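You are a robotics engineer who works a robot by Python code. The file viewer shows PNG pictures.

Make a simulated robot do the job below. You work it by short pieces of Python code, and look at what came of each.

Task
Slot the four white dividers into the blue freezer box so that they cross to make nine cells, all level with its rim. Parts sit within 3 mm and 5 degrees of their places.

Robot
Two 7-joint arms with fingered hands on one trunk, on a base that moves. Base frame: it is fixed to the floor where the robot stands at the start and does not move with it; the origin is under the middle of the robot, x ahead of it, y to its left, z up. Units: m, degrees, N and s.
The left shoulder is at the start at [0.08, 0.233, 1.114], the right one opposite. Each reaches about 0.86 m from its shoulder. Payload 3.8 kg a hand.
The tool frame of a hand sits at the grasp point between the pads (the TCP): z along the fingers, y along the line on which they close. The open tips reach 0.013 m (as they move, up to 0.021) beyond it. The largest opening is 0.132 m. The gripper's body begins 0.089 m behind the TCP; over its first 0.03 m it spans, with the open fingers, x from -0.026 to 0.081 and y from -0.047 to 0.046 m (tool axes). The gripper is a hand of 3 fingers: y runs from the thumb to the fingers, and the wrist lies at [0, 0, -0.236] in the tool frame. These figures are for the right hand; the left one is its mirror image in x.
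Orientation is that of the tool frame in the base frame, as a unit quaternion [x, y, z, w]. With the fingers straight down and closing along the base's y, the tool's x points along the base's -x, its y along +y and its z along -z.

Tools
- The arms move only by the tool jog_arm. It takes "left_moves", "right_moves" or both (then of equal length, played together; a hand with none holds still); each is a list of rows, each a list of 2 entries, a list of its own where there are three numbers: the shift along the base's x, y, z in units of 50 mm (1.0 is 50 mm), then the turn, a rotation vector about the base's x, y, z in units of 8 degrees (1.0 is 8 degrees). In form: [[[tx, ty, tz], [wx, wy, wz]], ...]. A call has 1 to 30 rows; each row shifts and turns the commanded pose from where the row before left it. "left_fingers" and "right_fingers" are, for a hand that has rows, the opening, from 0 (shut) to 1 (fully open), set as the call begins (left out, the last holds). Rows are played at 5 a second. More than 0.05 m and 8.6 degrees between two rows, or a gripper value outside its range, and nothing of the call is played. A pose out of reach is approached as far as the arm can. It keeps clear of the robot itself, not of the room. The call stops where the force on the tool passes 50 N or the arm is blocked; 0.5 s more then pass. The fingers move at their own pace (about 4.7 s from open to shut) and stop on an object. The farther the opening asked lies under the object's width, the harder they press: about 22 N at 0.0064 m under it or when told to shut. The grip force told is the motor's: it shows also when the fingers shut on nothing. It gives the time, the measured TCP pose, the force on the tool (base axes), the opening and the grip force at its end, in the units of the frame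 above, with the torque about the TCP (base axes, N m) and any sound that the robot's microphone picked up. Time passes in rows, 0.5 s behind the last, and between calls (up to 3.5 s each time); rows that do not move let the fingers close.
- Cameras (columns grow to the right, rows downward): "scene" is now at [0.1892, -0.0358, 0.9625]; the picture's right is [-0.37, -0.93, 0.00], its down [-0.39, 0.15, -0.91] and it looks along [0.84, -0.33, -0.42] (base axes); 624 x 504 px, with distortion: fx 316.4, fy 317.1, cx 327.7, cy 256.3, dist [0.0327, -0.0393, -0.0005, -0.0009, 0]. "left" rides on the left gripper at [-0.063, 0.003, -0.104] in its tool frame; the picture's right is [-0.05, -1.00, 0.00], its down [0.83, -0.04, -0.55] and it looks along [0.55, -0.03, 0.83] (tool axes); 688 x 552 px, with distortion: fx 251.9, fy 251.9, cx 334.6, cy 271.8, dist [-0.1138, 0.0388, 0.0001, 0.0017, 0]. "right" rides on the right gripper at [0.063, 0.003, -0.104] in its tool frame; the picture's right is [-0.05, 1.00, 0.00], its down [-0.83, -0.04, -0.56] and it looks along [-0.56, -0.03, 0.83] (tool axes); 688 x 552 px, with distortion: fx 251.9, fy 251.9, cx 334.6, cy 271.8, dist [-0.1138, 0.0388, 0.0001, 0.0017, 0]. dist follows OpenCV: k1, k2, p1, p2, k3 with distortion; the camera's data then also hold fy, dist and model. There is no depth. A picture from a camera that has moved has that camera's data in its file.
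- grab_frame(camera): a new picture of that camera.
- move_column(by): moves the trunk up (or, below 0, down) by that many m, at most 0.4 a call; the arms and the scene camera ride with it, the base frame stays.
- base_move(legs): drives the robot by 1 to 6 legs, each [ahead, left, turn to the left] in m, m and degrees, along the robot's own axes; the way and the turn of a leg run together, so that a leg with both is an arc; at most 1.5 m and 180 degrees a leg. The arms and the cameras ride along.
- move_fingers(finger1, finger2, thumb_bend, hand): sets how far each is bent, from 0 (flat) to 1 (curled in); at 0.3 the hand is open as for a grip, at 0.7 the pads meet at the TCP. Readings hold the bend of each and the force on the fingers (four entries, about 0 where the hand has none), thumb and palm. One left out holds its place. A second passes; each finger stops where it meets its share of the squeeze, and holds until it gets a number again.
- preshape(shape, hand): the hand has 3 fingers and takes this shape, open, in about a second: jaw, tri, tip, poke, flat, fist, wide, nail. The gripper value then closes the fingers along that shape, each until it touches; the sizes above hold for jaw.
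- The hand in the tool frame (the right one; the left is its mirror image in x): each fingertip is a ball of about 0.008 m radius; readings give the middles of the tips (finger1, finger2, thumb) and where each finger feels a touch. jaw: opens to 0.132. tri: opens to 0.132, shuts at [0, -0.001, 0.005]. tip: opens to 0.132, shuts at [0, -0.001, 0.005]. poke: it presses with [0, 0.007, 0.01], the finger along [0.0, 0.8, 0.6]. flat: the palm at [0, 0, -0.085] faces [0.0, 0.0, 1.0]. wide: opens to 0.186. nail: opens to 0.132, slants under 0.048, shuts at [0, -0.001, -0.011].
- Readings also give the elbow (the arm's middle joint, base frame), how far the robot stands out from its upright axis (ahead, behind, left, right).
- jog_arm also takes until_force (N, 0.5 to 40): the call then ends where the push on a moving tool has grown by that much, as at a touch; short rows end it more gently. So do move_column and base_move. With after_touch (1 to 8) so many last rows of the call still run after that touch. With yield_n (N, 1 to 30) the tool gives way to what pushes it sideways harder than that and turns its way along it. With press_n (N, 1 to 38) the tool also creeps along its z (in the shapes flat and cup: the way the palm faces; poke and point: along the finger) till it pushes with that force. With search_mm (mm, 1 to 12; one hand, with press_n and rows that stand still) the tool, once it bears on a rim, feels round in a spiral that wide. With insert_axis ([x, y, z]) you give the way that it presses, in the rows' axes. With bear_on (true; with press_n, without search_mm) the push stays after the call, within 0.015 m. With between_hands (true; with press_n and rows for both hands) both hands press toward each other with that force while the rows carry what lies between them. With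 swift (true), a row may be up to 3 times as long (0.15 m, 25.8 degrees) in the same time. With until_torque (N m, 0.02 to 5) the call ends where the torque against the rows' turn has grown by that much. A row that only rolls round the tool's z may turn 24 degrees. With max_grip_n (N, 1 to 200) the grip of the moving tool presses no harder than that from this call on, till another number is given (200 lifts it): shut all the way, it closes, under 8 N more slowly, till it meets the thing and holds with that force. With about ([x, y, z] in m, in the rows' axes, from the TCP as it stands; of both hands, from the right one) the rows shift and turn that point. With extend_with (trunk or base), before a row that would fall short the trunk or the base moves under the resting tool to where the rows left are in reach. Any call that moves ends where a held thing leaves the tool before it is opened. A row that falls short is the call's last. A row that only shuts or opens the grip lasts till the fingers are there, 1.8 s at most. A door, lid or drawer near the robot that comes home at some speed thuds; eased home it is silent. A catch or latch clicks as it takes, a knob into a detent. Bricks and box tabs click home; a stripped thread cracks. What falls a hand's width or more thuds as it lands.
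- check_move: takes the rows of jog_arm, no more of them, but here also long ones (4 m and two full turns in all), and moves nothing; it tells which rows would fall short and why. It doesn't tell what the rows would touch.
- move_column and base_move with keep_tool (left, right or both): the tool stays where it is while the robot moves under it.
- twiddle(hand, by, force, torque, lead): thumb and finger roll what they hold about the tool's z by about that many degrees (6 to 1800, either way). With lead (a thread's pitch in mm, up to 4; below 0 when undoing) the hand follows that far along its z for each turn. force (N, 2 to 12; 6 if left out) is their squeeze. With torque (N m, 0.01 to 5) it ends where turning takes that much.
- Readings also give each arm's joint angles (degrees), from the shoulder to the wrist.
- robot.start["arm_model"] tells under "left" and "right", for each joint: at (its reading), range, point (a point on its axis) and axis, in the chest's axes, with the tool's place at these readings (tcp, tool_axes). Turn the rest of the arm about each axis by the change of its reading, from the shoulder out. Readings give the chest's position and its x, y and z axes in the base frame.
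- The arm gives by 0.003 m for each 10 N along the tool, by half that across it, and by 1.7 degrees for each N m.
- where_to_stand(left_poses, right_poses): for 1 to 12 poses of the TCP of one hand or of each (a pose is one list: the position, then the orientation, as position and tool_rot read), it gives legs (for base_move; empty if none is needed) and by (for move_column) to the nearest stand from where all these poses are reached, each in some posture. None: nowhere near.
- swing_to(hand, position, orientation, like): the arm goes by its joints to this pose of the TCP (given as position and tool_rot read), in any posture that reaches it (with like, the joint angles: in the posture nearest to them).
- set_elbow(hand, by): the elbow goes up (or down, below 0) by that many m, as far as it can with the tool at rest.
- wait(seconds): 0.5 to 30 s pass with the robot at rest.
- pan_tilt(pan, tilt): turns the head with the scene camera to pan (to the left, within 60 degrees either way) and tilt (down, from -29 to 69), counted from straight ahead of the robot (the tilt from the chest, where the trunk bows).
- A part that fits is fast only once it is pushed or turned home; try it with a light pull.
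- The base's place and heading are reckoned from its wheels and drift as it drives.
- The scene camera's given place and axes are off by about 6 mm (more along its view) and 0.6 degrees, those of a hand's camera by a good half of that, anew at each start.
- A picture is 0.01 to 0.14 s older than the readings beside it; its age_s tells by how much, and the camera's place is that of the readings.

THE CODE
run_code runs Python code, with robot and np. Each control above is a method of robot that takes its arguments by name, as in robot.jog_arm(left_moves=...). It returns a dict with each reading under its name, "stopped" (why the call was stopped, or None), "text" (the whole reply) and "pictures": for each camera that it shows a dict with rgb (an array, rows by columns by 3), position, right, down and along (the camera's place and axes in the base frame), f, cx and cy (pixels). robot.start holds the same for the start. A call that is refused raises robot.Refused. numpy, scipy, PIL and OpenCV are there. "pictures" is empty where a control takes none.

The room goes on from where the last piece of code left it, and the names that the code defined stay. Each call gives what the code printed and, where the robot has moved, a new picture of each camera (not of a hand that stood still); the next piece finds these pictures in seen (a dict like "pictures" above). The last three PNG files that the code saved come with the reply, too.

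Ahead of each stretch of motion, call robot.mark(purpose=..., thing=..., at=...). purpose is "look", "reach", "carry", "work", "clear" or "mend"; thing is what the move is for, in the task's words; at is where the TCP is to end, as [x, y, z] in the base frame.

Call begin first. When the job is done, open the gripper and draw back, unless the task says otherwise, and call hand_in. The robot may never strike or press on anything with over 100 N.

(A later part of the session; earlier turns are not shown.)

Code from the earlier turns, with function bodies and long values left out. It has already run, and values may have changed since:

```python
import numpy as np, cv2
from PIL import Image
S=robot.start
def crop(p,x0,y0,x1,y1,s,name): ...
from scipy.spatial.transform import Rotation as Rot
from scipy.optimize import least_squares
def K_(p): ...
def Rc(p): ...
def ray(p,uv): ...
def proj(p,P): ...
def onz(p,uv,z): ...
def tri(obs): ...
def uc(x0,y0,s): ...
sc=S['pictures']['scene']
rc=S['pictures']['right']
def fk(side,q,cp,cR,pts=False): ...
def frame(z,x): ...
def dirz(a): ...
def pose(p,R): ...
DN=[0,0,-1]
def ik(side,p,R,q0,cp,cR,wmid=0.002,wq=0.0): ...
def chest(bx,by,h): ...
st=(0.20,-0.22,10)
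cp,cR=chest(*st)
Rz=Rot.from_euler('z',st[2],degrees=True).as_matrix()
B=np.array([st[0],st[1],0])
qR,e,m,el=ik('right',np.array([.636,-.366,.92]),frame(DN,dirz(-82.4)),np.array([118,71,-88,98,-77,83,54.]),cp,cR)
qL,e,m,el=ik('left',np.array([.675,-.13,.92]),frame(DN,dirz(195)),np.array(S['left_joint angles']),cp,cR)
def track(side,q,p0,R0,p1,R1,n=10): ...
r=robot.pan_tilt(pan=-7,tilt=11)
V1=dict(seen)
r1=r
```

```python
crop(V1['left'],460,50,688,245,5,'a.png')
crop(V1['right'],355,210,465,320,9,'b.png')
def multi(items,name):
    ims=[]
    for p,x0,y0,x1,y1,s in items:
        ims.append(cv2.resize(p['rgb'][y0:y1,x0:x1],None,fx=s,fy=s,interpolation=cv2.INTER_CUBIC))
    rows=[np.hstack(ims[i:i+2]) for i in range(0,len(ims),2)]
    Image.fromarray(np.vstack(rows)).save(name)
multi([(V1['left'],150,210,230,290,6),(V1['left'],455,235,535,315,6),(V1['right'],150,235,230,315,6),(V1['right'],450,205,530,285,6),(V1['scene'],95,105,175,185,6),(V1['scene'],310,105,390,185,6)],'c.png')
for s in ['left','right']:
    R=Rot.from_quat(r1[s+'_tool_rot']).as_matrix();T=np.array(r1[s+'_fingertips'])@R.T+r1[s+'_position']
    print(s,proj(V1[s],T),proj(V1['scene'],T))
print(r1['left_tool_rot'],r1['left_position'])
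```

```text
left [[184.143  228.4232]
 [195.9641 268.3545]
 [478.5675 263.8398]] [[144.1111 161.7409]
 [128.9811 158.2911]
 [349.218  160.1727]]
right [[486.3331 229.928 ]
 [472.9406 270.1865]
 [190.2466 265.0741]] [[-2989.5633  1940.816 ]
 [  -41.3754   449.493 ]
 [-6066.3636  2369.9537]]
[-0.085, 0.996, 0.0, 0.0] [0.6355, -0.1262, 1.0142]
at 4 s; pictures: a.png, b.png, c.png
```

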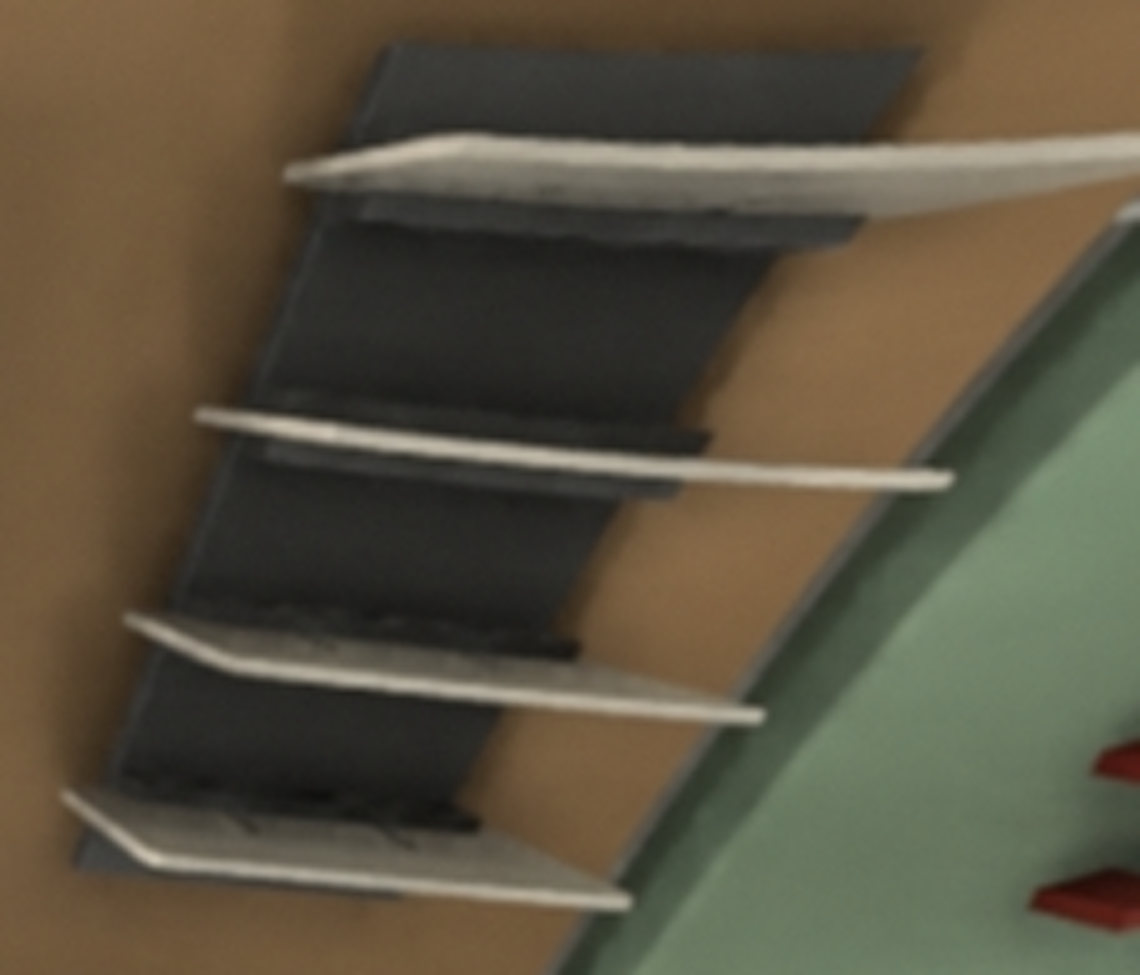

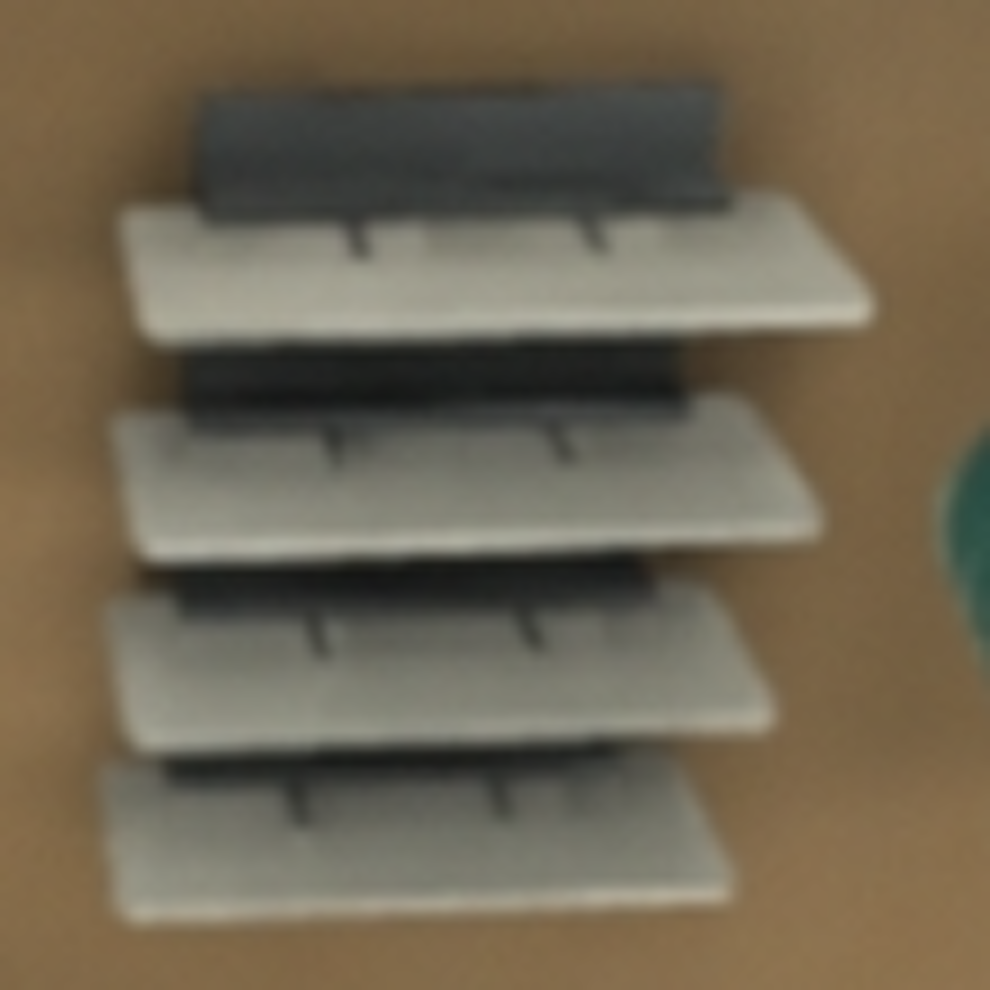

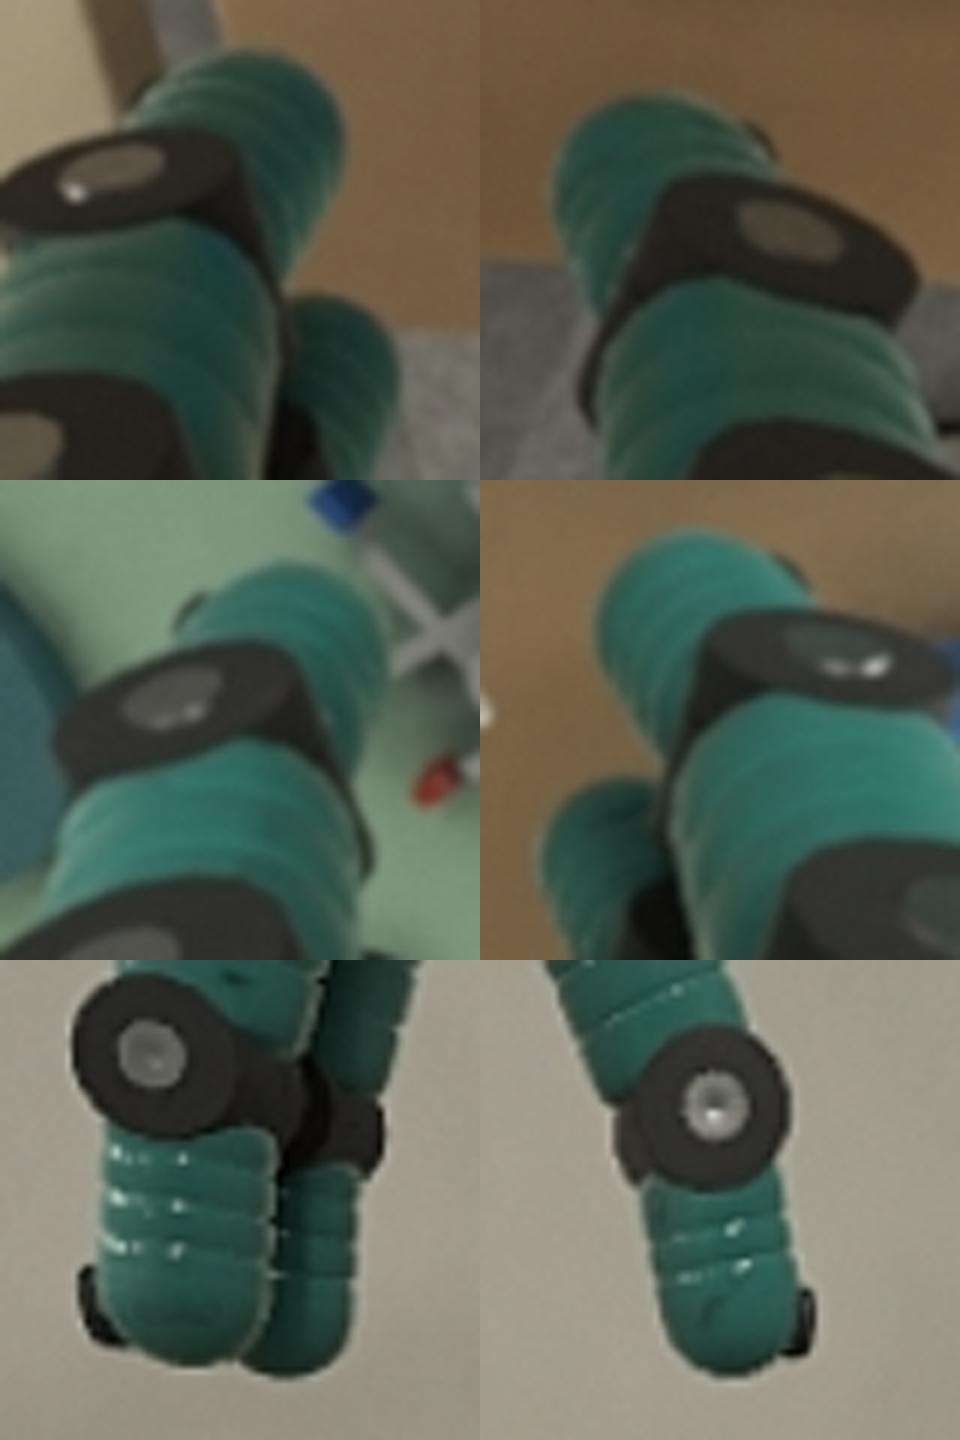

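```python
PIC={'s0':('scene',sc),'r0':('right',rc),'s1':('scene',V1['scene']),'r1':('right',V1['right']),'l1':('left',V1['left'])}
P={};PR={}
def par(n,v,s): P[n]=np.atleast_1d(np.array(v,float));PR[n]=(P[n].copy(),np.broadcast_to(np.array(s,float),P[n].shape).copy())
d2r=np.pi/180
par('scene',np.zeros(6),[.003,.003,.006]+[.4*d2r]*3)
for s in ['left','right']: par(s,np.zeros(6),[.002,.002,.003]+[.25*d2r]*3)
par('odo',[0,0,0],[.01,.01,2*d2r])
par('box',[.669,-.11,14.8*d2r],[.05,.05,.2]);par('zt',.803,.02)
par('bdim',[.067,.0525,.0025,.0215],[.01,.01,.001,.003])  # half size, height, wall, groove offset
par('ddim',[.0635,.025,.00125,.004,.006],[.01,.005,.0003,.002,.003]) # half len, half height, half thick, chamfer, rack base
for i,(x,y) in enumerate([(.636,-.366),(.679,-.359),(.723,-.352),(.768,-.346)]): par('d%d'%(i+1),[x,y,8*d2r,0],[.05,.05,.2,2*d2r])
def cam(k,P=P):
    n,p=PIC[k];q=dict(p);R=Rc(p);e=P[n]
    pos=p['position']+R@e[:3];R=R@Rot.from_rotvec(e[3:]).as_matrix()
    if k in('s0','r0'):
        o=P['odo'];Z=Rot.from_euler('z',o[2]).as_matrix();pos=Z@pos+[o[0],o[1],0];R=Z@R
    if 'n_'+k in P:
        e=P['n_'+k];pos=pos+R@e[:3];R=R@Rot.from_rotvec(e[3:]).as_matrix()
    q['position']=pos;q['right'],q['down'],q['along']=R.T;return q
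def boxpt(P,u,v,w,bn='box'):
    x,y,a=P[bn];return np.array([x+u*np.cos(a)-v*np.sin(a),y+u*np.sin(a)+v*np.cos(a),P['zt'][0]+w])
def bc(su,sv,top,bn='box'): return lambda P:boxpt(P,su*P['bdim'][0],sv*P['bdim'][0],top*P['bdim'][1],bn)
def dpt(P,i,n,l,h):  # n: along normal(+far), l: to the left, h: from bottom
    x,y,a,le=P['d%d'%i];n=n+le*(h-2*P['ddim'][1])
    return np.array([x+n*np.cos(a)-l*np.sin(a),y+n*np.sin(a)+l*np.cos(a),P['zt'][0]+P['ddim'][4]+h])
def notch(i,sl): return lambda P:dpt(P,i,-P['ddim'][2],sl*P['bdim'][3],P['ddim'][1])
def dcor(i,sl,top,sn=0): return lambda P:dpt(P,i,sn*P['ddim'][2],sl*(P['ddim'][0]-P['ddim'][3]/3),P['ddim'][1]+(2*top-1)*(P['ddim'][1]-P['ddim'][3]/3))
PT=[]
def add(k,f,uv,s=.5): PT.append((k,f,np.array(uv),s))
a=uc(185,160,8);b=uc(325,150,9);c=uc(280,290,6)
for f,uv in [(bc(-1,1,1),(362,372)),(bc(-1,-1,1),(1076,252)),(bc(1,-1,1),(722,132)),(bc(1,1,1),(95,216)),(bc(-1,1,0),(400,684)),(bc(-1,-1,0),(1080,518)),(bc(1,1,0),(140,475))]: add('s0',f,a(*uv))
for f,uv in [(bc(-1,-1,1),(812,300)),(bc(-1,-1,0),(775,200)),(bc(1,-1,1),(850,520))]: add('r0',f,c(*uv))
add('s0',notch(1,1),b(704,396));add('s0',notch(1,-1),b(877,365))
a=uc(240,38,6)
for f,uv in [(bc(1,1,1),(55,104)),(bc(1,-1,1),(1026,52)),(bc(-1,-1,1),(948,993)),(bc(-1,1,1),(199,1024))]: add('l1',f,a(*uv))
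a=uc(140,300,6)
for f,uv in [(bc(-1,1,1),(60,591)),(bc(-1,-1,1),(1226,437)),(bc(1,-1,1),(1040,62)),(bc(1,1,1),(299,127)),(bc(-1,1,0),(113,979)),(bc(-1,-1,0),(1222,793))]: add('s1',f,a(*uv))
a=uc(410,290,6)
for f,uv in [(notch(1,1),(770,625)),(notch(1,-1),(1064,594)),(notch(2,1),(553,448)),(notch(2,-1),(817,429)),(dcor(1,1,1),(481,482)),(dcor(1,1,0),(453,802)),(dcor(2,1,1),(303,317)),(dcor(2,1,0),(283,596)),(dcor(2,-1,1),(1070,273)),(dcor(3,1,1),(166,201)),(dcor(3,1,0),(155,440)),(dcor(3,-1,1),(847,164)),(dcor(4,1,1),(64,105)),(dcor(4,1,0),(56,325)),(dcor(4,-1,1),(675,83))]: add('s1',f,a(*uv))
a=uc(355,210,9)
for f,uv in [(notch(1,1),(600,253)),(notch(1,-1),(362,259)),(notch(2,1),(569,462)),(notch(2,-1),(339,468)),(notch(3,1),(538,651)),(notch(3,-1),(322,660)),(notch(4,1),(507,818)),(notch(4,-1),(302,827)),
  (dcor(1,1,1),(875,312)),(dcor(1,-1,1),(146,332)),(dcor(2,1,1),(824,528)),(dcor(2,-1,1),(139,550)),(dcor(3,1,1),(779,718)),(dcor(3,-1,1),(132,741)),(dcor(4,1,1),(735,890)),(dcor(4,-1,1),(120,912))]: add('r1',f,a(*uv))
a=uc(460,50,5)
for f,uv in [(dcor(1,1,0),(62,793)),(dcor(1,1,1),(152,859)),(dcor(1,-1,1),(632,903)),(dcor(2,1,0),(124,618)),(dcor(2,1,1),(230,664)),(dcor(2,-1,1),(766,716)),(dcor(3,1,0),(194,414)),(dcor(3,-1,1),(953,481)),(dcor(4,1,0),(284,177)),(dcor(4,1,1),(455,145))]: add('l1',f,a(*uv),.6)
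ED=[]  # (pic, segment function, normalised points, sigma)
def solve(free=None,verbose=True):
    names=[n for n in P if free is None or n in free]
    def unp(x):
        Q=dict(P);i=0
        for n in names: m=len(P[n]);Q[n]=PR[n][0]+x[i:i+m]*PR[n][1];i+=m
        return Q
    def res(x,det=False):
        Q=unp(x);C={k:cam(k,Q) for k in PIC};RC={k:np.array([c['right'],c['down'],c['along']]).T for k,c in C.items()};o=[];D={}
        for k,f,uv,s in PT:
            e=(proj(C[k],f(Q))[0]-uv);o.append(e/s);D.setdefault(k+'p',[]).append(e)
        for k,f,N,s in ED:
            A,B_=f(Q);n=np.cross(A-C[k]['position'],B_-C[k]['position'])@RC[k]
            e=N@n/np.hypot(n[0],n[1])*C[k]['f'];o.append(e/s);D.setdefault(k+'e',[]).append(e)
        if det: return D
        o=np.concatenate(o);o=np.sign(o)*np.sqrt(8*(np.sqrt(1+o*o/4)-1))
        return np.r_[o,x]
    x0=np.concatenate([(P[n]-PR[n][0])/PR[n][1] for n in names])
    r=least_squares(res,x0,max_nfev=30,x_scale='jac');P.update(unp(r.x))
    sd=np.sqrt(np.diag(np.linalg.inv(r.jac.T@r.jac)));i=0
    for n in names:
        m=len(P[n])
        if verbose and not n.startswith('n_'): print(n,P[n],'+-',sd[i:i+m]*PR[n][1])
        i+=m
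    if verbose: print({k:round(float(np.sqrt(np.mean(np.concatenate(v)**2))),2) for k,v in res(r.x,True).items()})
solve()
print(np.degrees(P['box'][2]),[np.degrees(P['d%d'%i][2:]) for i in (1,2,3,4)])
for s,k in [('left','l1'),('right','r1'),('left','s1')]:
    R=Rot.from_quat(r1[s+'_tool_rot']).as_matrix();T=np.array(r1[s+'_fingertips'])@R.T+r1[s+'_position']
    print(s,k,proj(cam(k),T).round(1).tolist())
```

```text
scene [ 0.0011 -0.002   0.0043 -0.0044 -0.0006  0.0048] +- [0.0016 0.0017 0.0013 0.0016 0.003  0.0017]
left [-0.0016 -0.0001  0.003  -0.0021  0.0045 -0.0005] +- [0.0015 0.0017 0.002  0.0034 0.0026 0.0028]
right [-0.0013 -0.0004 -0.0005  0.002  -0.0038  0.0024] +- [0.0018 0.0016 0.0021 0.0031 0.0033 0.0032]
odo [ 0.0017 -0.0024  0.0011] +- [0.002  0.0025 0.0034]
box [ 0.673  -0.1147  0.2634] +- [0.0018 0.0017 0.0032]
zt [0.8021] +- [0.0022]
bdim [0.0672 0.0512 0.0025 0.022 ] +- [0.0004 0.0004 0.001  0.0002]
ddim [0.0648 0.0241 0.0012 0.004  0.0057] +- [0.0007 0.0007 0.0002 0.0019 0.0008]
d1 [ 0.6413 -0.3712  0.1526  0.0185] +- [0.0017 0.0015 0.005  0.0111]
d2 [ 0.6852 -0.3646  0.1501  0.0155] +- [0.0019 0.0015 0.0048 0.0122]
d3 [ 0.7292 -0.3575  0.1513  0.0019] +- [0.0021 0.0016 0.0063 0.0167]
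d4 [ 0.7733 -0.3512  0.1476  0.0121] +- [0.0023 0.0016 0.0067 0.0119]
{'s0p': 0.22, 'r0p': 0.47, 'l1p': 0.23, 's1p': 0.21, 'r1p': 0.15}
15.089534114537361 [array([8.7459, 1.0619]), array([8.6013, 0.8896]), array([8.6711, 0.1101]), array([8.4583, 0.6949])]
left l1 [[182.2, 226.9], [194.4, 267.9], [483.4, 263.5]]
right r1 [[489.4, 231.0], [475.9, 271.1], [194.2, 266.7]]
left s1 [[138.7, 162.2], [122.7, 158.9], [347.9, 159.5]]
at 4 s; pictures: none, as the robot has not moved
```

```python
from scipy.ndimage import map_coordinates, gaussian_filter
def samp(img,uv): return map_coordinates(img,[uv[...,1],uv[...,0]],order=1,mode='nearest')
def peak(chs,c,n,rng,sign=0):
    t=np.arange(-rng-.5,rng+.51,.1);uv=c+t[:,None]*n
    pr=np.array([samp(ch,uv) for ch in chs]);g=pr[:,10:]-pr[:,:-10];tt=t[5:-5]
    g=np.linalg.norm(g,axis=0) if sign==0 else sign*g.sum(0)
    i=np.argmax(g)
    if i==0 or i==len(g)-1: return None,0
    lo=i;hi=i
    while lo>0 and g[lo-1]>.7*g[i]: lo-=1
    while hi<len(g)-1 and g[hi+1]>.7*g[i]: hi+=1
    w=g[lo:hi+1]-.7*g[i]
    if w.sum()<=0: return None,0
    return c+n*(tt[lo:hi+1]@w/w.sum()),g[i]
def chans(p): return [gaussian_filter(p['rgb'][...,i].astype(float),.5) for i in range(3)]
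def norm_pts(p,uv):
    n=cv2.undistortPointsIter(np.array(uv,float)[None],K_(p),np.array(p['dist'],float),None,None,(3,100,1e-10)).reshape(-1,2);return np.c_[n,np.ones(len(n))]
def arc(p,c,rad,a0,a1):
    ch=chans(p);o=[]
    for an in np.linspace(a0,a1,14):
        n=np.array([np.cos(an*d2r),-np.sin(an*d2r)]);q,g=peak(ch,np.array(c)+rad*n,n,3.5)
        if q is not None and g>8:o.append(q)
    return np.array(o)
def toolR(r,s,p=None):
    return Rot.from_quat(r[s+'_tool_rot']).as_matrix()
TIP={'right':np.array([[.012,.074,.005],[-.012,.074,.005],[0,-.075,.004]])};TIP['left']=TIP['right']*[-1,1,1]
SP=[];dbg={}
for k,s,j,c,rad,a0,a1 in [('l1','left',0,(190,234.5),16.5,-10,115),('l1','left',1,(202,273),14,-5,90),('l1','left',2,(483.5,267),16.5,65,190),
   ('r1','right',0,(486,229.5),16.5,65,190),('r1','right',1,(474.5,269),14.5,90,185),('r1','right',2,(198,264.5),16,-10,115),
   ('s1','left',1,(126,159),13,235,345),('s1','left',0,(141,161.5),12,250,345),('s1','left',2,(351,162.5),11.5,195,305)]:
    uv=arc(PIC[k][1],c,rad,a0,a1);dbg.setdefault(k,[]).append(uv)
    SP.append((k,toolR(r1,s)@TIP[s][j]+r1[s+'_position'],norm_pts(PIC[k][1],uv),j,s))
par('rad',[.008,.008,.0083],.0004)
for s in ['left','right']: par('tip'+s,np.zeros(9),.0003)
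def solve(free=None,verbose=True,pics=None):
    names=[n for n in P if free is None or n in free]
    def unp(x):
        Q=dict(P);i=0
        for n in names: m=len(P[n]);Q[n]=PR[n][0]+x[i:i+m]*PR[n][1];i+=m
        return Q
    ks=[k for k in PIC if pics is None or k in pics]
    def res(x,det=False):
        Q=unp(x);C={k:cam(k,Q) for k in ks};RC={k:np.array([c['right'],c['down'],c['along']]).T for k,c in C.items()};o=[];D={}
        for k,f,uv,s in PT:
            if k not in C: continue
            e=(proj(C[k],f(Q))[0]-uv);o.append(e/s);D.setdefault(k+'p',[]).append(e)
        for k,f,N,s in ED:
            if k not in C: continue
            A,B_=f(Q);n=np.cross(A-C[k]['position'],B_-C[k]['position'])@RC[k]
            e=N@n/np.hypot(n[0],n[1])*C[k]['f'];o.append(e/s);D.setdefault(k+'e',[]).append(e)
        for k,X,N,j,s in SP:
            if k not in C: continue
            v=(X+Q['tip'+s][3*j:3*j+3]-C[k]['position'])@RC[k];U=N/np.linalg.norm(N,axis=1)[:,None]
            e=(np.linalg.norm(np.cross(U,v),axis=1)-Q['rad'][j])/v[2]*C[k]['f'];o.append(e/.7);D.setdefault(k+'t',[]).append(e)
        if det: return D
        o=np.concatenate(o);o=np.sign(o)*np.sqrt(8*(np.sqrt(1+o*o/4)-1))
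        return np.r_[o,x]
    x0=np.concatenate([(P[n]-PR[n][0])/PR[n][1] for n in names])
    r=least_squares(res,x0,max_nfev=15,x_scale='jac',diff_step=None,ftol=1e-4);P.update(unp(r.x))
    sd=np.sqrt(np.diag(np.linalg.inv(r.jac.T@r.jac)));i=0
    for n in names:
        m=len(P[n])
        if verbose and not n.startswith(('n_','tip')): print(n,(P[n]*1e3).round(1),'+-',(sd[i:i+m]*PR[n][1]*1e3).round(1))
        i+=m
    if verbose: print({k:round(float(np.sqrt(np.mean(np.concatenate(v)**2))),2) for k,v in res(r.x,True).items()})
solve();print(P['tipleft'],P['tipright'])
def view(k,x0,y0,x1,y1,s,pts=(),segs=(),gain=1):
    p=PIC[k][1];im=cv2.resize(np.clip(p['rgb'][y0:y1,x0:x1]*float(gain),0,255).astype(np.uint8),None,fx=s,fy=s,interpolation=cv2.INTER_CUBIC).copy()
    T=lambda uv:((np.array(uv)-[x0,y0]+.5)*s-.5)
    for A,B_ in segs:
        uv=T(proj(cam(k),np.linspace(A,B_,12)));cv2.polylines(im,[np.round(uv*16).astype(np.int32)],False,(255,255,0),1,cv2.LINE_AA,4)
    for q in pts: cv2.circle(im,tuple(np.round(T(q)).astype(int).tolist()),1,(255,0,0),-1)
    return im
ims=[view(k,x,y,x+80,y+80,5,np.vstack(dbg[k])) for k,x,y in [('l1',150,210),('l1',455,235),('r1',150,235),('r1',450,205),('s1',95,105),('s1',310,105)]]
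Image.fromarray(np.vstack([np.hstack(ims[0::2]),np.hstack(ims[1::2])])).save('a.png')
```

```text
scene [-1.4 -3.5  4.1 -5.   1.1  5.4] +- [0.7 0.4 0.5 1.3 2.3 1.3]
left [-3.9 -2.  -0.8 -2.4  4.   2.3] +- [0.4 0.4 0.4 3.  1.7 1.7]
right [-1.6  1.  -3.5  1.1 -5.6  4.5] +- [0.4 0.4 0.5 1.9 2.1 2. ]
odo [-1.   0.   0.7] +- [1.2 2.3 3.3]
box [ 675.8 -112.   260.9] +- [0.5 0.4 2.4]
zt [801.6] +- [0.6]
bdim [67.8 51.7  2.5 22.2] +- [0.2 0.3 1.  0.2]
ddim [65.4 24.3  1.2  4.   5.8] +- [0.7 0.7 0.2 1.9 0.8]
d1 [ 643.1 -370.8  150.1   18.7] +- [ 0.6  0.6  4.5 11. ]
d2 [ 687.5 -364.2  147.8   16. ] +- [ 0.7  0.6  4.3 12.1]
d3 [ 731.9 -357.2  149.     2.3] +- [ 0.8  0.6  6.  16.6]
d4 [ 776.5 -350.8  146.2   12.2] +- [ 0.9  0.6  6.4 11.8]
rad [7.3 7.6 8.2] +- [0.2 0.2 0.2]
{'s0p': 0.23, 'r0p': 0.51, 'l1p': 0.22, 's1p': 0.21, 'r1p': 0.15, 'l1t': 0.32, 'r1t': 0.24, 's1t': 0.23}
[-0.0005 -0.0002 -0.      0.0003  0.0001  0.0001  0.0002  0.     -0.    ] [ 0.0003 -0.0002 -0.     -0.0003  0.0002 -0.      0.     -0.      0.    ]
at 4 s; pictures: a.png
```

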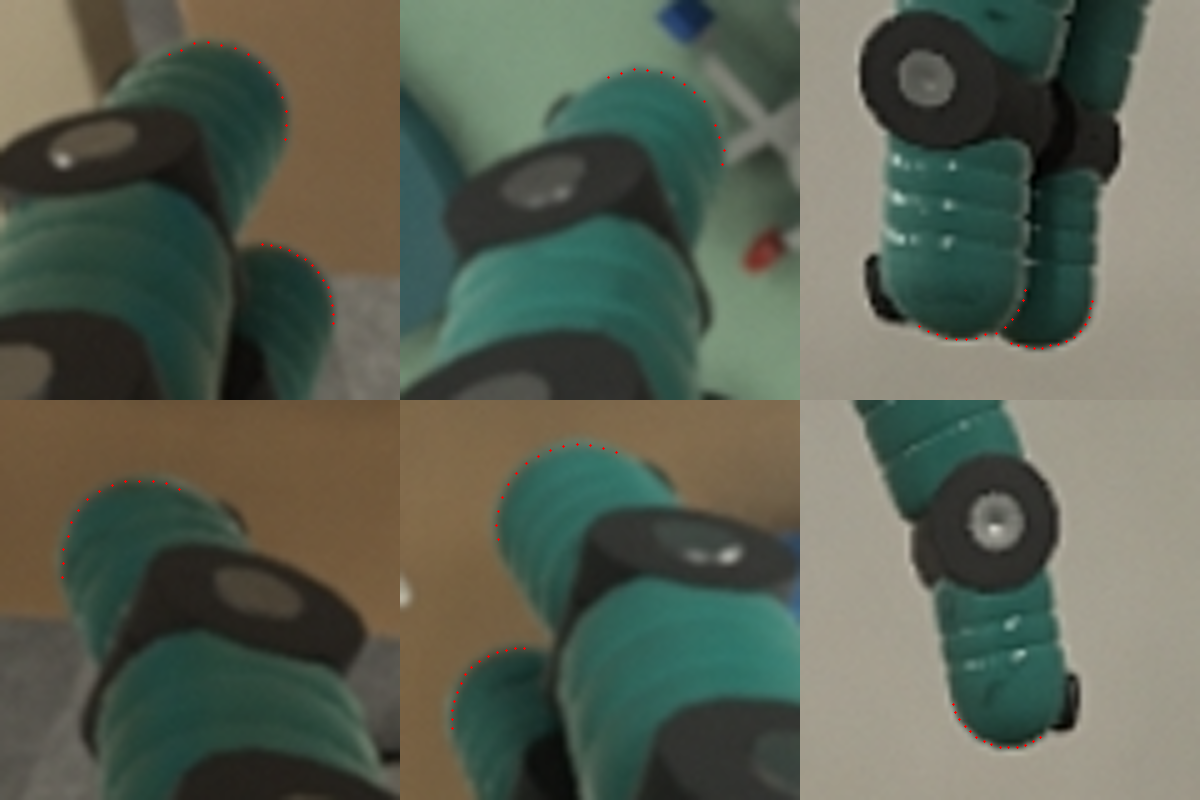

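```python
cp=np.array(r1['chest position']);cR=np.array(r1['chest axes']).T
Rp=frame(DN,dirz(8.5-90));pp=np.array([.6431,-.3708,.935])
q,e,m,el=ik('right',pp,Rp,np.array([118,71,-88,98,-77,83,54.]),cp,cR);print(q,e,m,el)
q0=np.array(r1['right_joint angles'])
for t in np.linspace(0,1,9):
    p_,R_,J=fk('right',q0+(q-q0)*t,cp,cR,True);print(p_,R_[:,2],J[3])
qpick=q
```

```text
[115.7868  85.0351 -80.9282 126.9566 -75.824   84.1499  67.9658] 8.805935292604324e-06 17.04342832444867 [ 0.5457 -0.6526  1.1944]
[ 0.5396 -0.5012  1.0941] [ 0.001  -0.0013 -1.0001] [ 0.416  -0.7323  1.1865]
[ 0.5597 -0.4903  1.0721] [-0.0105  0.0537 -0.9986] [ 0.4273 -0.7326  1.1722]
[ 0.5788 -0.4746  1.05  ] [-0.0231  0.0976 -0.995 ] [ 0.4426 -0.7296  1.1602]
[ 0.5957 -0.455   1.0282] [-0.0357  0.1266 -0.9914] [ 0.4609 -0.7231  1.1521]
[ 0.6097 -0.4328  1.0072] [-0.046   0.138  -0.9894] [ 0.4809 -0.7133  1.1489]
[ 0.6207 -0.4105  0.9872] [-0.0508  0.1304 -0.9902] [ 0.501  -0.7006  1.1514]
[ 0.629  -0.3909  0.9682] [-0.0467  0.1037 -0.9936] [ 0.5195 -0.6857  1.1599]
[ 0.636  -0.3768  0.9506] [-0.0304  0.0594 -0.9978] [ 0.5349 -0.6693  1.1744]
[ 0.6431 -0.3708  0.935 ] [-0.0001  0.     -1.0001] [ 0.5457 -0.6526  1.1944]
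at 4 s; pictures: none, as the robot has not moved
```

```python
L_=lambda v:[float(x) for x in v]
robot.mark(purpose="reach",thing="first white divider",at=[.6431,-.3708,.850])
r=robot.swing_to(hand='right',position=L_(pp),orientation=L_(Rot.from_matrix(Rp).as_quat()),like=L_(qpick));print(r['text'])
```

```text
t: 8.5
left_position: [0.6355, -0.1263, 1.0141]
left_tool_rot: [-0.085, 0.996, 0.0, 0.0]
left_force: [0.5, -0.3, 0.1]
left_torque: [-0.02, 0.02, 0.01]
left_width: 0.1316
left_grip_force: 0.1
left_shape: jaw
left_bend: [0.3, 0.3, 0.3]
left_finger forces: [0.0, 0.1, 0.1, 0.0, 0.0, 0.0]
left_fingertips: [[-0.0118, 0.074, 0.0055], [0.0114, 0.0738, 0.0055], [-0.0004, -0.0745, 0.0033]]
left_joint angles: [126.3, 46.5, -72.7, 100.7, -71.3, 95.0, -6.3]
left_elbow: [0.528, 0.1528, 1.2136]
right_position: [0.6423, -0.3707, 0.9356]
right_tool_rot: [0.756, -0.655, 0.002, 0.001]
right_force: [0.0, -0.1, 0.3]
right_torque: [-0.01, 0.02, 0.02]
right_width: 0.1319
right_grip_force: 0.1
right_shape: jaw
right_bend: [0.3, 0.3, 0.3]
right_finger forces: [0.0, 0.0, 0.0, 0.0, 0.0, 0.0]
right_fingertips: [[0.0121, 0.0741, 0.004], [-0.0119, 0.0741, 0.0053], [-0.0003, -0.0749, 0.0042]]
right_joint angles: [116.1, 84.9, -81.4, 126.9, -76.0, 84.0, 68.3]
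right_elbow: [0.544, -0.6516, 1.1955]
trunk travel left (down, up): [-0.399, 0.082]
robot x, y, heading: [0.2063, -0.2144, 9.7]
stands out: [0.527, 0.28, 0.362, 0.558]
chest position: [0.2393, -0.2089, 1.1]
chest axes: [[0.9014, 0.153, -0.405], [-0.1673, 0.9859, 0.0], [0.3993, 0.0678, 0.9143]]
head pan, tilt: [-7.1, 11.1]
at 8 s; pictures: scene, right
```

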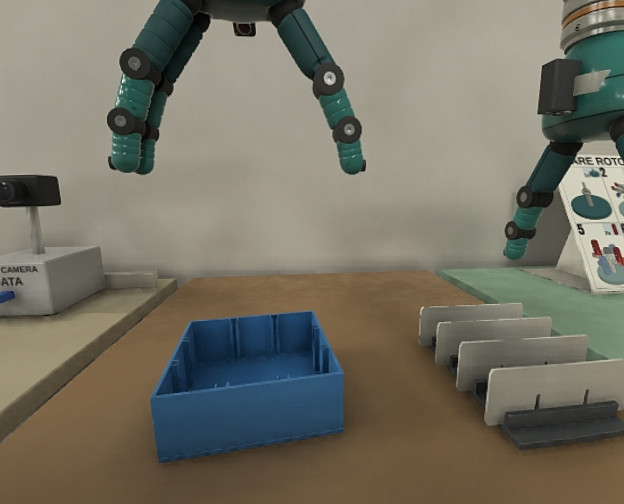

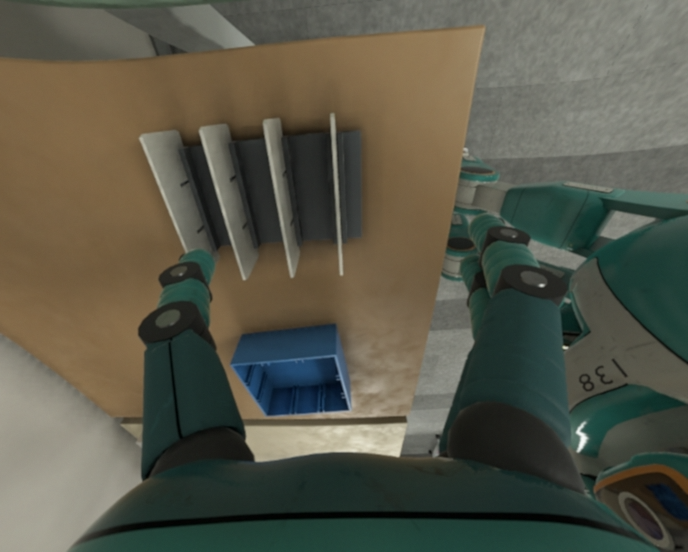

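```python
def addpic(k,n,p=None):
    PIC[k]=(n,p or seen[n]);par('n_'+k,np.zeros(6),[.0002]*3+[.04*d2r]*3)
addpic('r2','right');addpic('s2','scene');r2=r
def dsegs(i,sn):
    L,H,t,c_=P['ddim'][:4];pts=[(-L+c_,0),(L-c_,0),(L,c_),(L,2*H-c_),(L-c_,2*H),(-L+c_,2*H),(-L,2*H-c_),(-L,c_)]
    X=[dpt(P,i,sn*t,l,h) for l,h in pts];return [(X[j],X[(j+1)%8]) for j in range(8)]
def bsegs(bn='box'):
    c_=[(1,1),(1,-1),(-1,-1),(-1,1)];o=[]
    for j in range(4): o+=[(bc(*c_[j],1,bn)(P),bc(*c_[(j+1)%4],1,bn)(P)),(bc(*c_[j],1,bn)(P),bc(*c_[j],0,bn)(P))]
    return o
sv=lambda im,n:Image.fromarray(im).save(n)
sv(view('r2',130,100,370,290,5,segs=sum([dsegs(i,-1) for i in (1,2,3,4)],[])),'a.png')
sv(view('r2',130,100,370,290,5),'b.png')
sv(view('r2',222,315,362,425,8),'c.png')
```

```text
at 8 s; pictures: a.png, b.png, c.png
```

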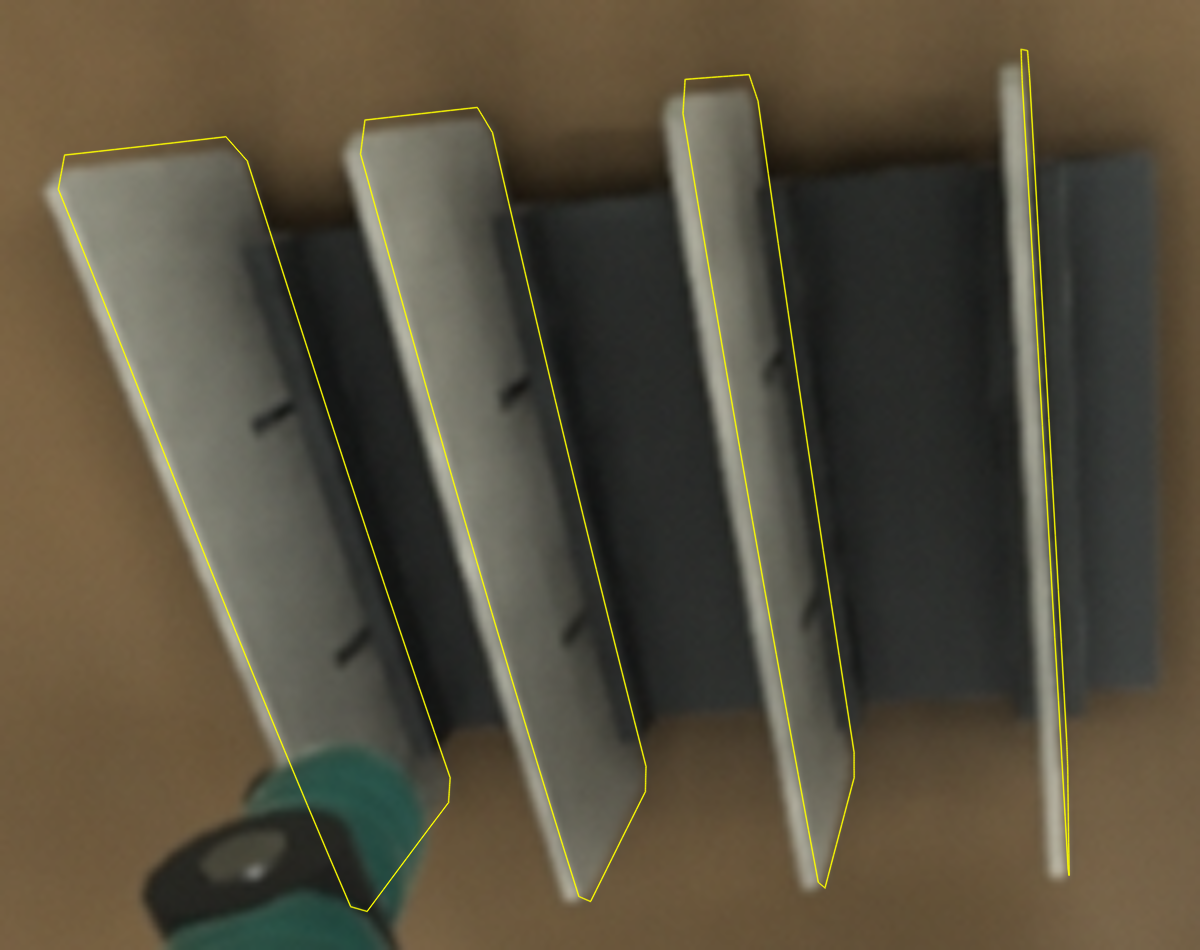

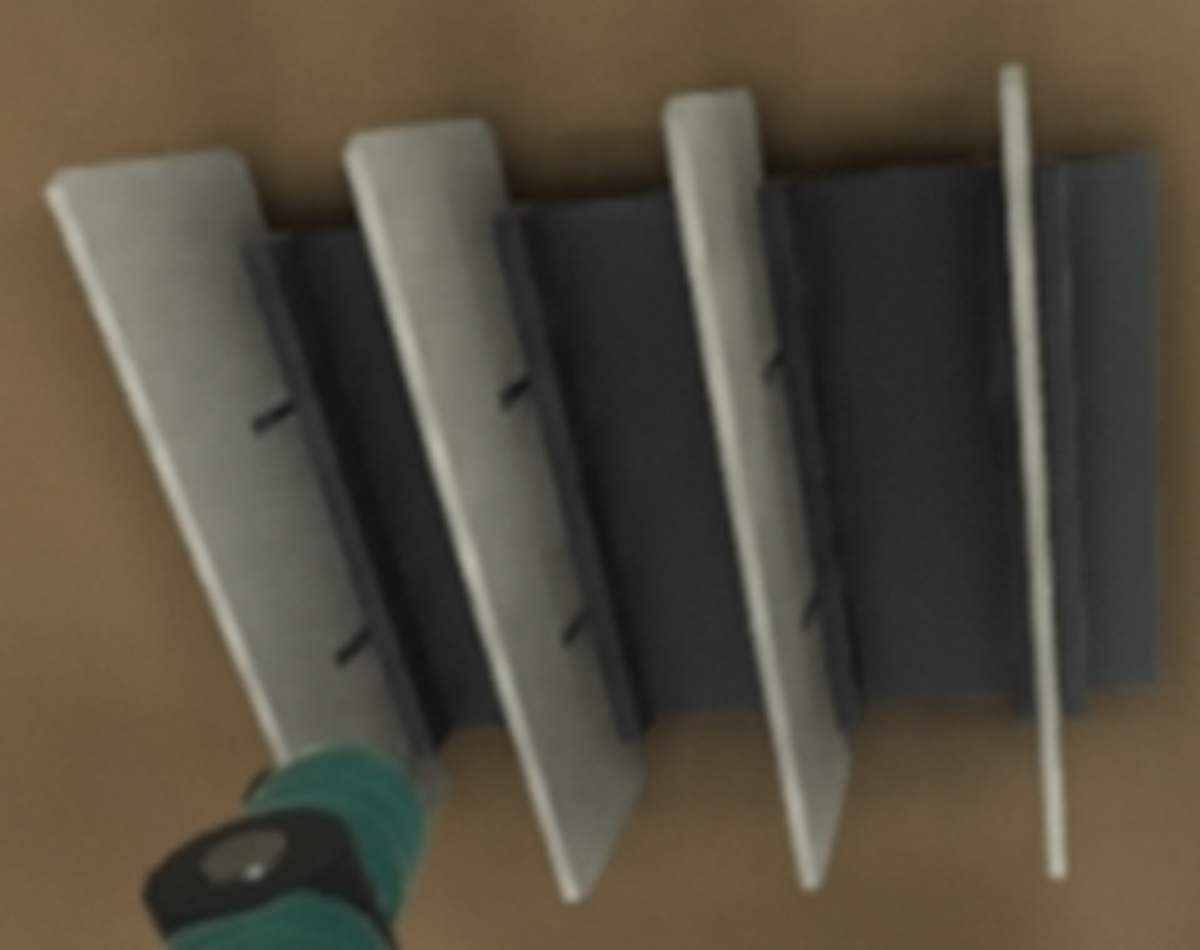

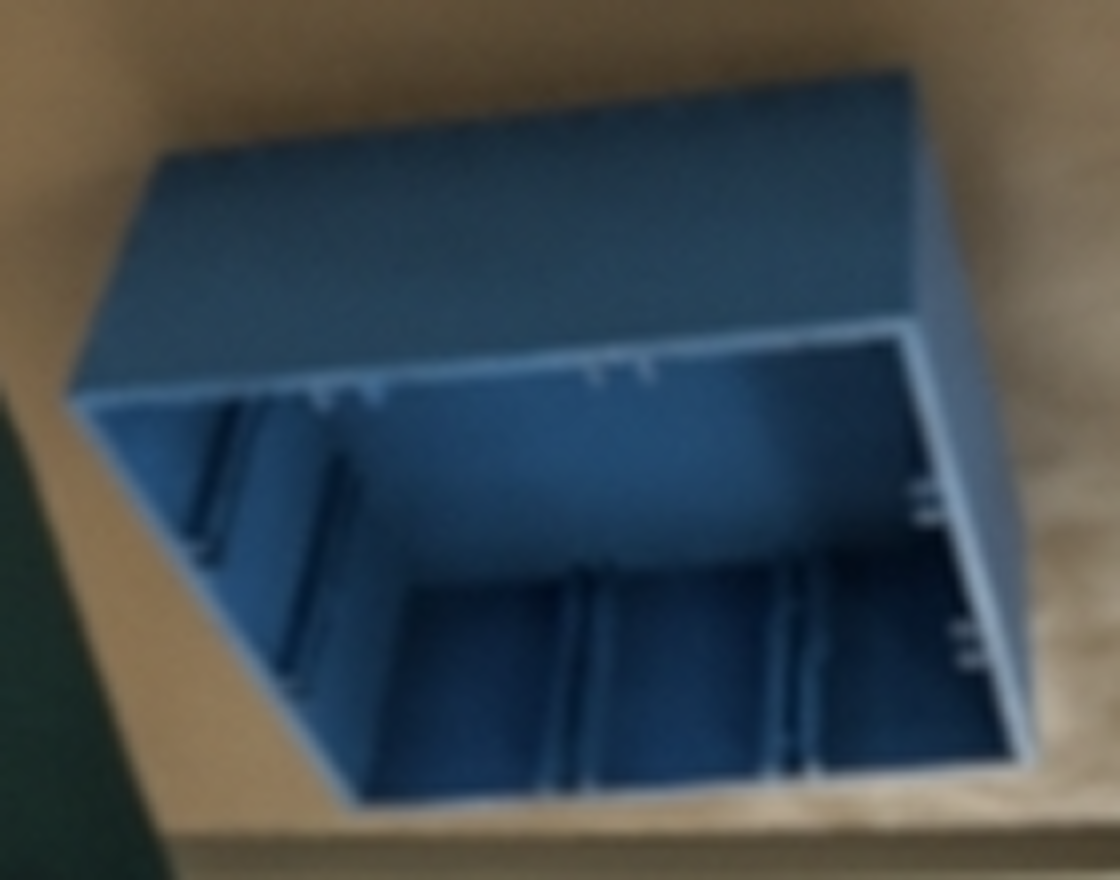

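```python
DBG={}
def addedge(k,f,inner,t0=.1,t1=.9,n=8,rng=2.5,mode='white',s=.5,thr=6):
    p=PIC[k][1];C=cam(k);A,B_=f(P);ch=chans(p)
    if mode=='blue': ch=[ch[2]-ch[0]]
    if mode=='bright': ch=[-(ch[0]+ch[1]+ch[2])]
    ui=proj(C,inner)[0];o=[]
    for t in np.linspace(t0,t1,n):
        u=proj(C,[A+(B_-A)*t,A+(B_-A)*(t+.01)]);d=u[1]-u[0];d/=np.linalg.norm(d);nn=np.array([-d[1],d[0]])
        if nn@(u[0]-ui)<0: nn=-nn
        if not(4<u[0][0]<p['rgb'].shape[1]-5 and 4<u[0][1]<p['rgb'].shape[0]-5): continue
        q,g=peak(ch,u[0],nn,rng,0 if mode=='any' else -1)
        if q is not None and g>thr:o.append(q)
    if len(o)>=2: ED.append((k,f,norm_pts(p,o),s));DBG.setdefault(k,[]).extend(o)
def dseg(i,sn,kind,sl=1):
    if kind=='top': return lambda P:(dpt(P,i,sn*P['ddim'][2],-.06,2*P['ddim'][1]),dpt(P,i,sn*P['ddim'][2],.06,2*P['ddim'][1]))
    if kind=='bot': return lambda P:(dpt(P,i,sn*P['ddim'][2],sl*.052,0),dpt(P,i,sn*P['ddim'][2],sl*.061,0))
    return lambda P:(dpt(P,i,sn*P['ddim'][2],sl*P['ddim'][0],.004),dpt(P,i,sn*P['ddim'][2],sl*P['ddim'][0],.045))
dc=lambda i:dpt(P,i,0,0,.025)
a=uc(130,100,5)
for f,uv in [(notch(4,-1),(254,428)),(notch(4,1),(338,662)),(notch(3,-1),(502,402)),(notch(3,1),(564,642))]: add('r2',f,a(*uv))
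a=uc(222,315,8)
for f,uv in [(bc(1,-1,1),(66,399)),(bc(1,-1,0),(160,157)),(bc(-1,-1,0),(912,68)),(bc(-1,-1,1),(915,316)),(bc(-1,1,1),(1036,768)),(bc(1,1,1),(347,814))]: add('r2',f,a(*uv))
addedge('r2',dseg(1,1,'top'),dpt(P,1,-.02,0,.05),rng=3);addedge('r2',dseg(1,-1,'top'),dpt(P,1,.02,0,.05),rng=3)
for i in (2,3,4):
    addedge('r2',dseg(i,1,'top'),dc(i),t1=.9 if i<4 else .6)
    addedge('r2',dseg(i,-1,'end',-1),dc(i),rng=4.5,n=5,t0=.2,t1=.8)
for i in (2,3): addedge('r2',dseg(i,-1,'end',1),dc(i),n=5)
for i in (1,2,3,4):
    addedge('s1',dseg(i,1,'end',1),dc(i),n=4,t1=.35 if i<4 else .9)
    addedge('s1',dseg(i,-1,'bot',1),dc(i),n=3,t0=.4)
    addedge('r1',dseg(i,1,'top'),dc(i));addedge('r1',dseg(i,-1,'end',1),dc(i),n=4);addedge('r1',dseg(i,1,'end',-1),dc(i),n=4)
for i in (2,3,4): addedge('s1',dseg(i,-1,'end',-1),dc(i),n=3,t0=.75,t1=.95)
addedge('s1',dseg(4,1,'top'),dc(4))
for i in (1,2,3): addedge('l1',dseg(i,-1,'top'),dpt(P,i,.02,0,.05))
for i in (3,4): addedge('l1',dseg(i,1,'top'),dpt(P,i,-.02,0,.05))
def bseg(c0,c1,bn='box'): return lambda P:(bc(*c0,bn)(P),bc(*c1,bn)(P))
bi=lambda:boxpt(P,0,0,.03)
for c0,c1 in [((1,1,1),(1,-1,1)),((1,-1,1),(-1,-1,1)),((-1,-1,1),(-1,1,1)),((-1,1,1),(1,1,1))]: addedge('l1',bseg(c0,c1),bi(),mode='blue')
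for c0,c1 in [((1,1,1),(1,-1,1)),((1,-1,1),(-1,-1,1)),((-1,1,1),(1,1,1)),((-1,-1,1),(-1,-1,0)),((-1,1,1),(-1,1,0)),((-1,1,0),(-1,-1,0))]: addedge('s1',bseg(c0,c1),bi(),mode='blue')
for c0,c1 in [((1,1,1),(1,-1,1)),((1,-1,1),(1,-1,0)),((1,-1,0),(-1,-1,0)),((-1,1,1),(1,1,1))]: addedge('r2',bseg(c0,c1),bi(),mode='blue')
for k in ['l1','r1','s1']: par('n_'+k,np.zeros(6),[.0002]*3+[.04*d2r]*3)
import time;t0=time.time();solve();print(time.time()-t0)
print(np.degrees(P['box'][2]),[np.degrees(P['d%d'%i][2:]) for i in (1,2,3,4)])
sv(view('r2',130,100,370,290,5,DBG['r2'],segs=sum([dsegs(i,-1) for i in (1,2,3,4)],[])),'a.png')
sv(view('s1',140,290,624,470,3,DBG['s1'],segs=sum([dsegs(i,-1) for i in (1,2,3,4)],[])+bsegs()),'b.png')
```

```text
scene [-1.9 -3.3  4.7 -4.6  1.3  6.3] +- [0.5 0.5 0.4 1.1 1.6 1.1]
left [-3.9 -1.8 -0.5 -0.5  3.   2.4] +- [0.4 0.4 0.4 2.3 1.4 1.4]
right [-1.6  1.2 -3.9  1.7 -4.2  2.6] +- [0.4 0.3 0.4 1.  1.2 1.4]
odo [ 0.2  1.4 -1.1] +- [1.  2.2 3.2]
box [ 676.2 -111.4  259.9] +- [0.4 0.3 1.6]
zt [801.9] +- [0.4]
bdim [67.8 51.5  2.5 22.1] +- [0.1 0.2 1.  0.1]
ddim [64.5 23.9  1.4  2.3  5.7] +- [0.1 0.1 0.1 0.4 0.3]
d1 [ 643.  -369.9  149.4   10.9] +- [0.3 0.3 2.5 6.5]
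d2 [ 687.6 -363.3  147.8    9.9] +- [0.3 0.3 2.4 6.9]
d3 [ 732.  -356.6  147.2    2.1] +- [0.3 0.3 2.3 7. ]
d4 [ 776.3 -349.9  146.1    7.8] +- [0.4 0.3 2.8 8.2]
rad [7.3 7.6 8.3] +- [0.2 0.2 0.2]
{'s0p': 0.27, 'r0p': 0.58, 'l1p': 0.29, 's1p': 0.31, 'r1p': 0.31, 'r2p': 0.34, 'r2e': 0.19, 's1e': 0.2, 'r1e': 0.22, 'l1e': 0.13, 'l1t': 0.33, 'r1t': 0.25, 's1t': 0.24}
2.5372204780578613
14.88975363903363 [array([8.5617, 0.6225]), array([8.4684, 0.5678]), array([8.4343, 0.1178]), array([8.3705, 0.4443])]
at 8 s; pictures: a.png, b.png
```

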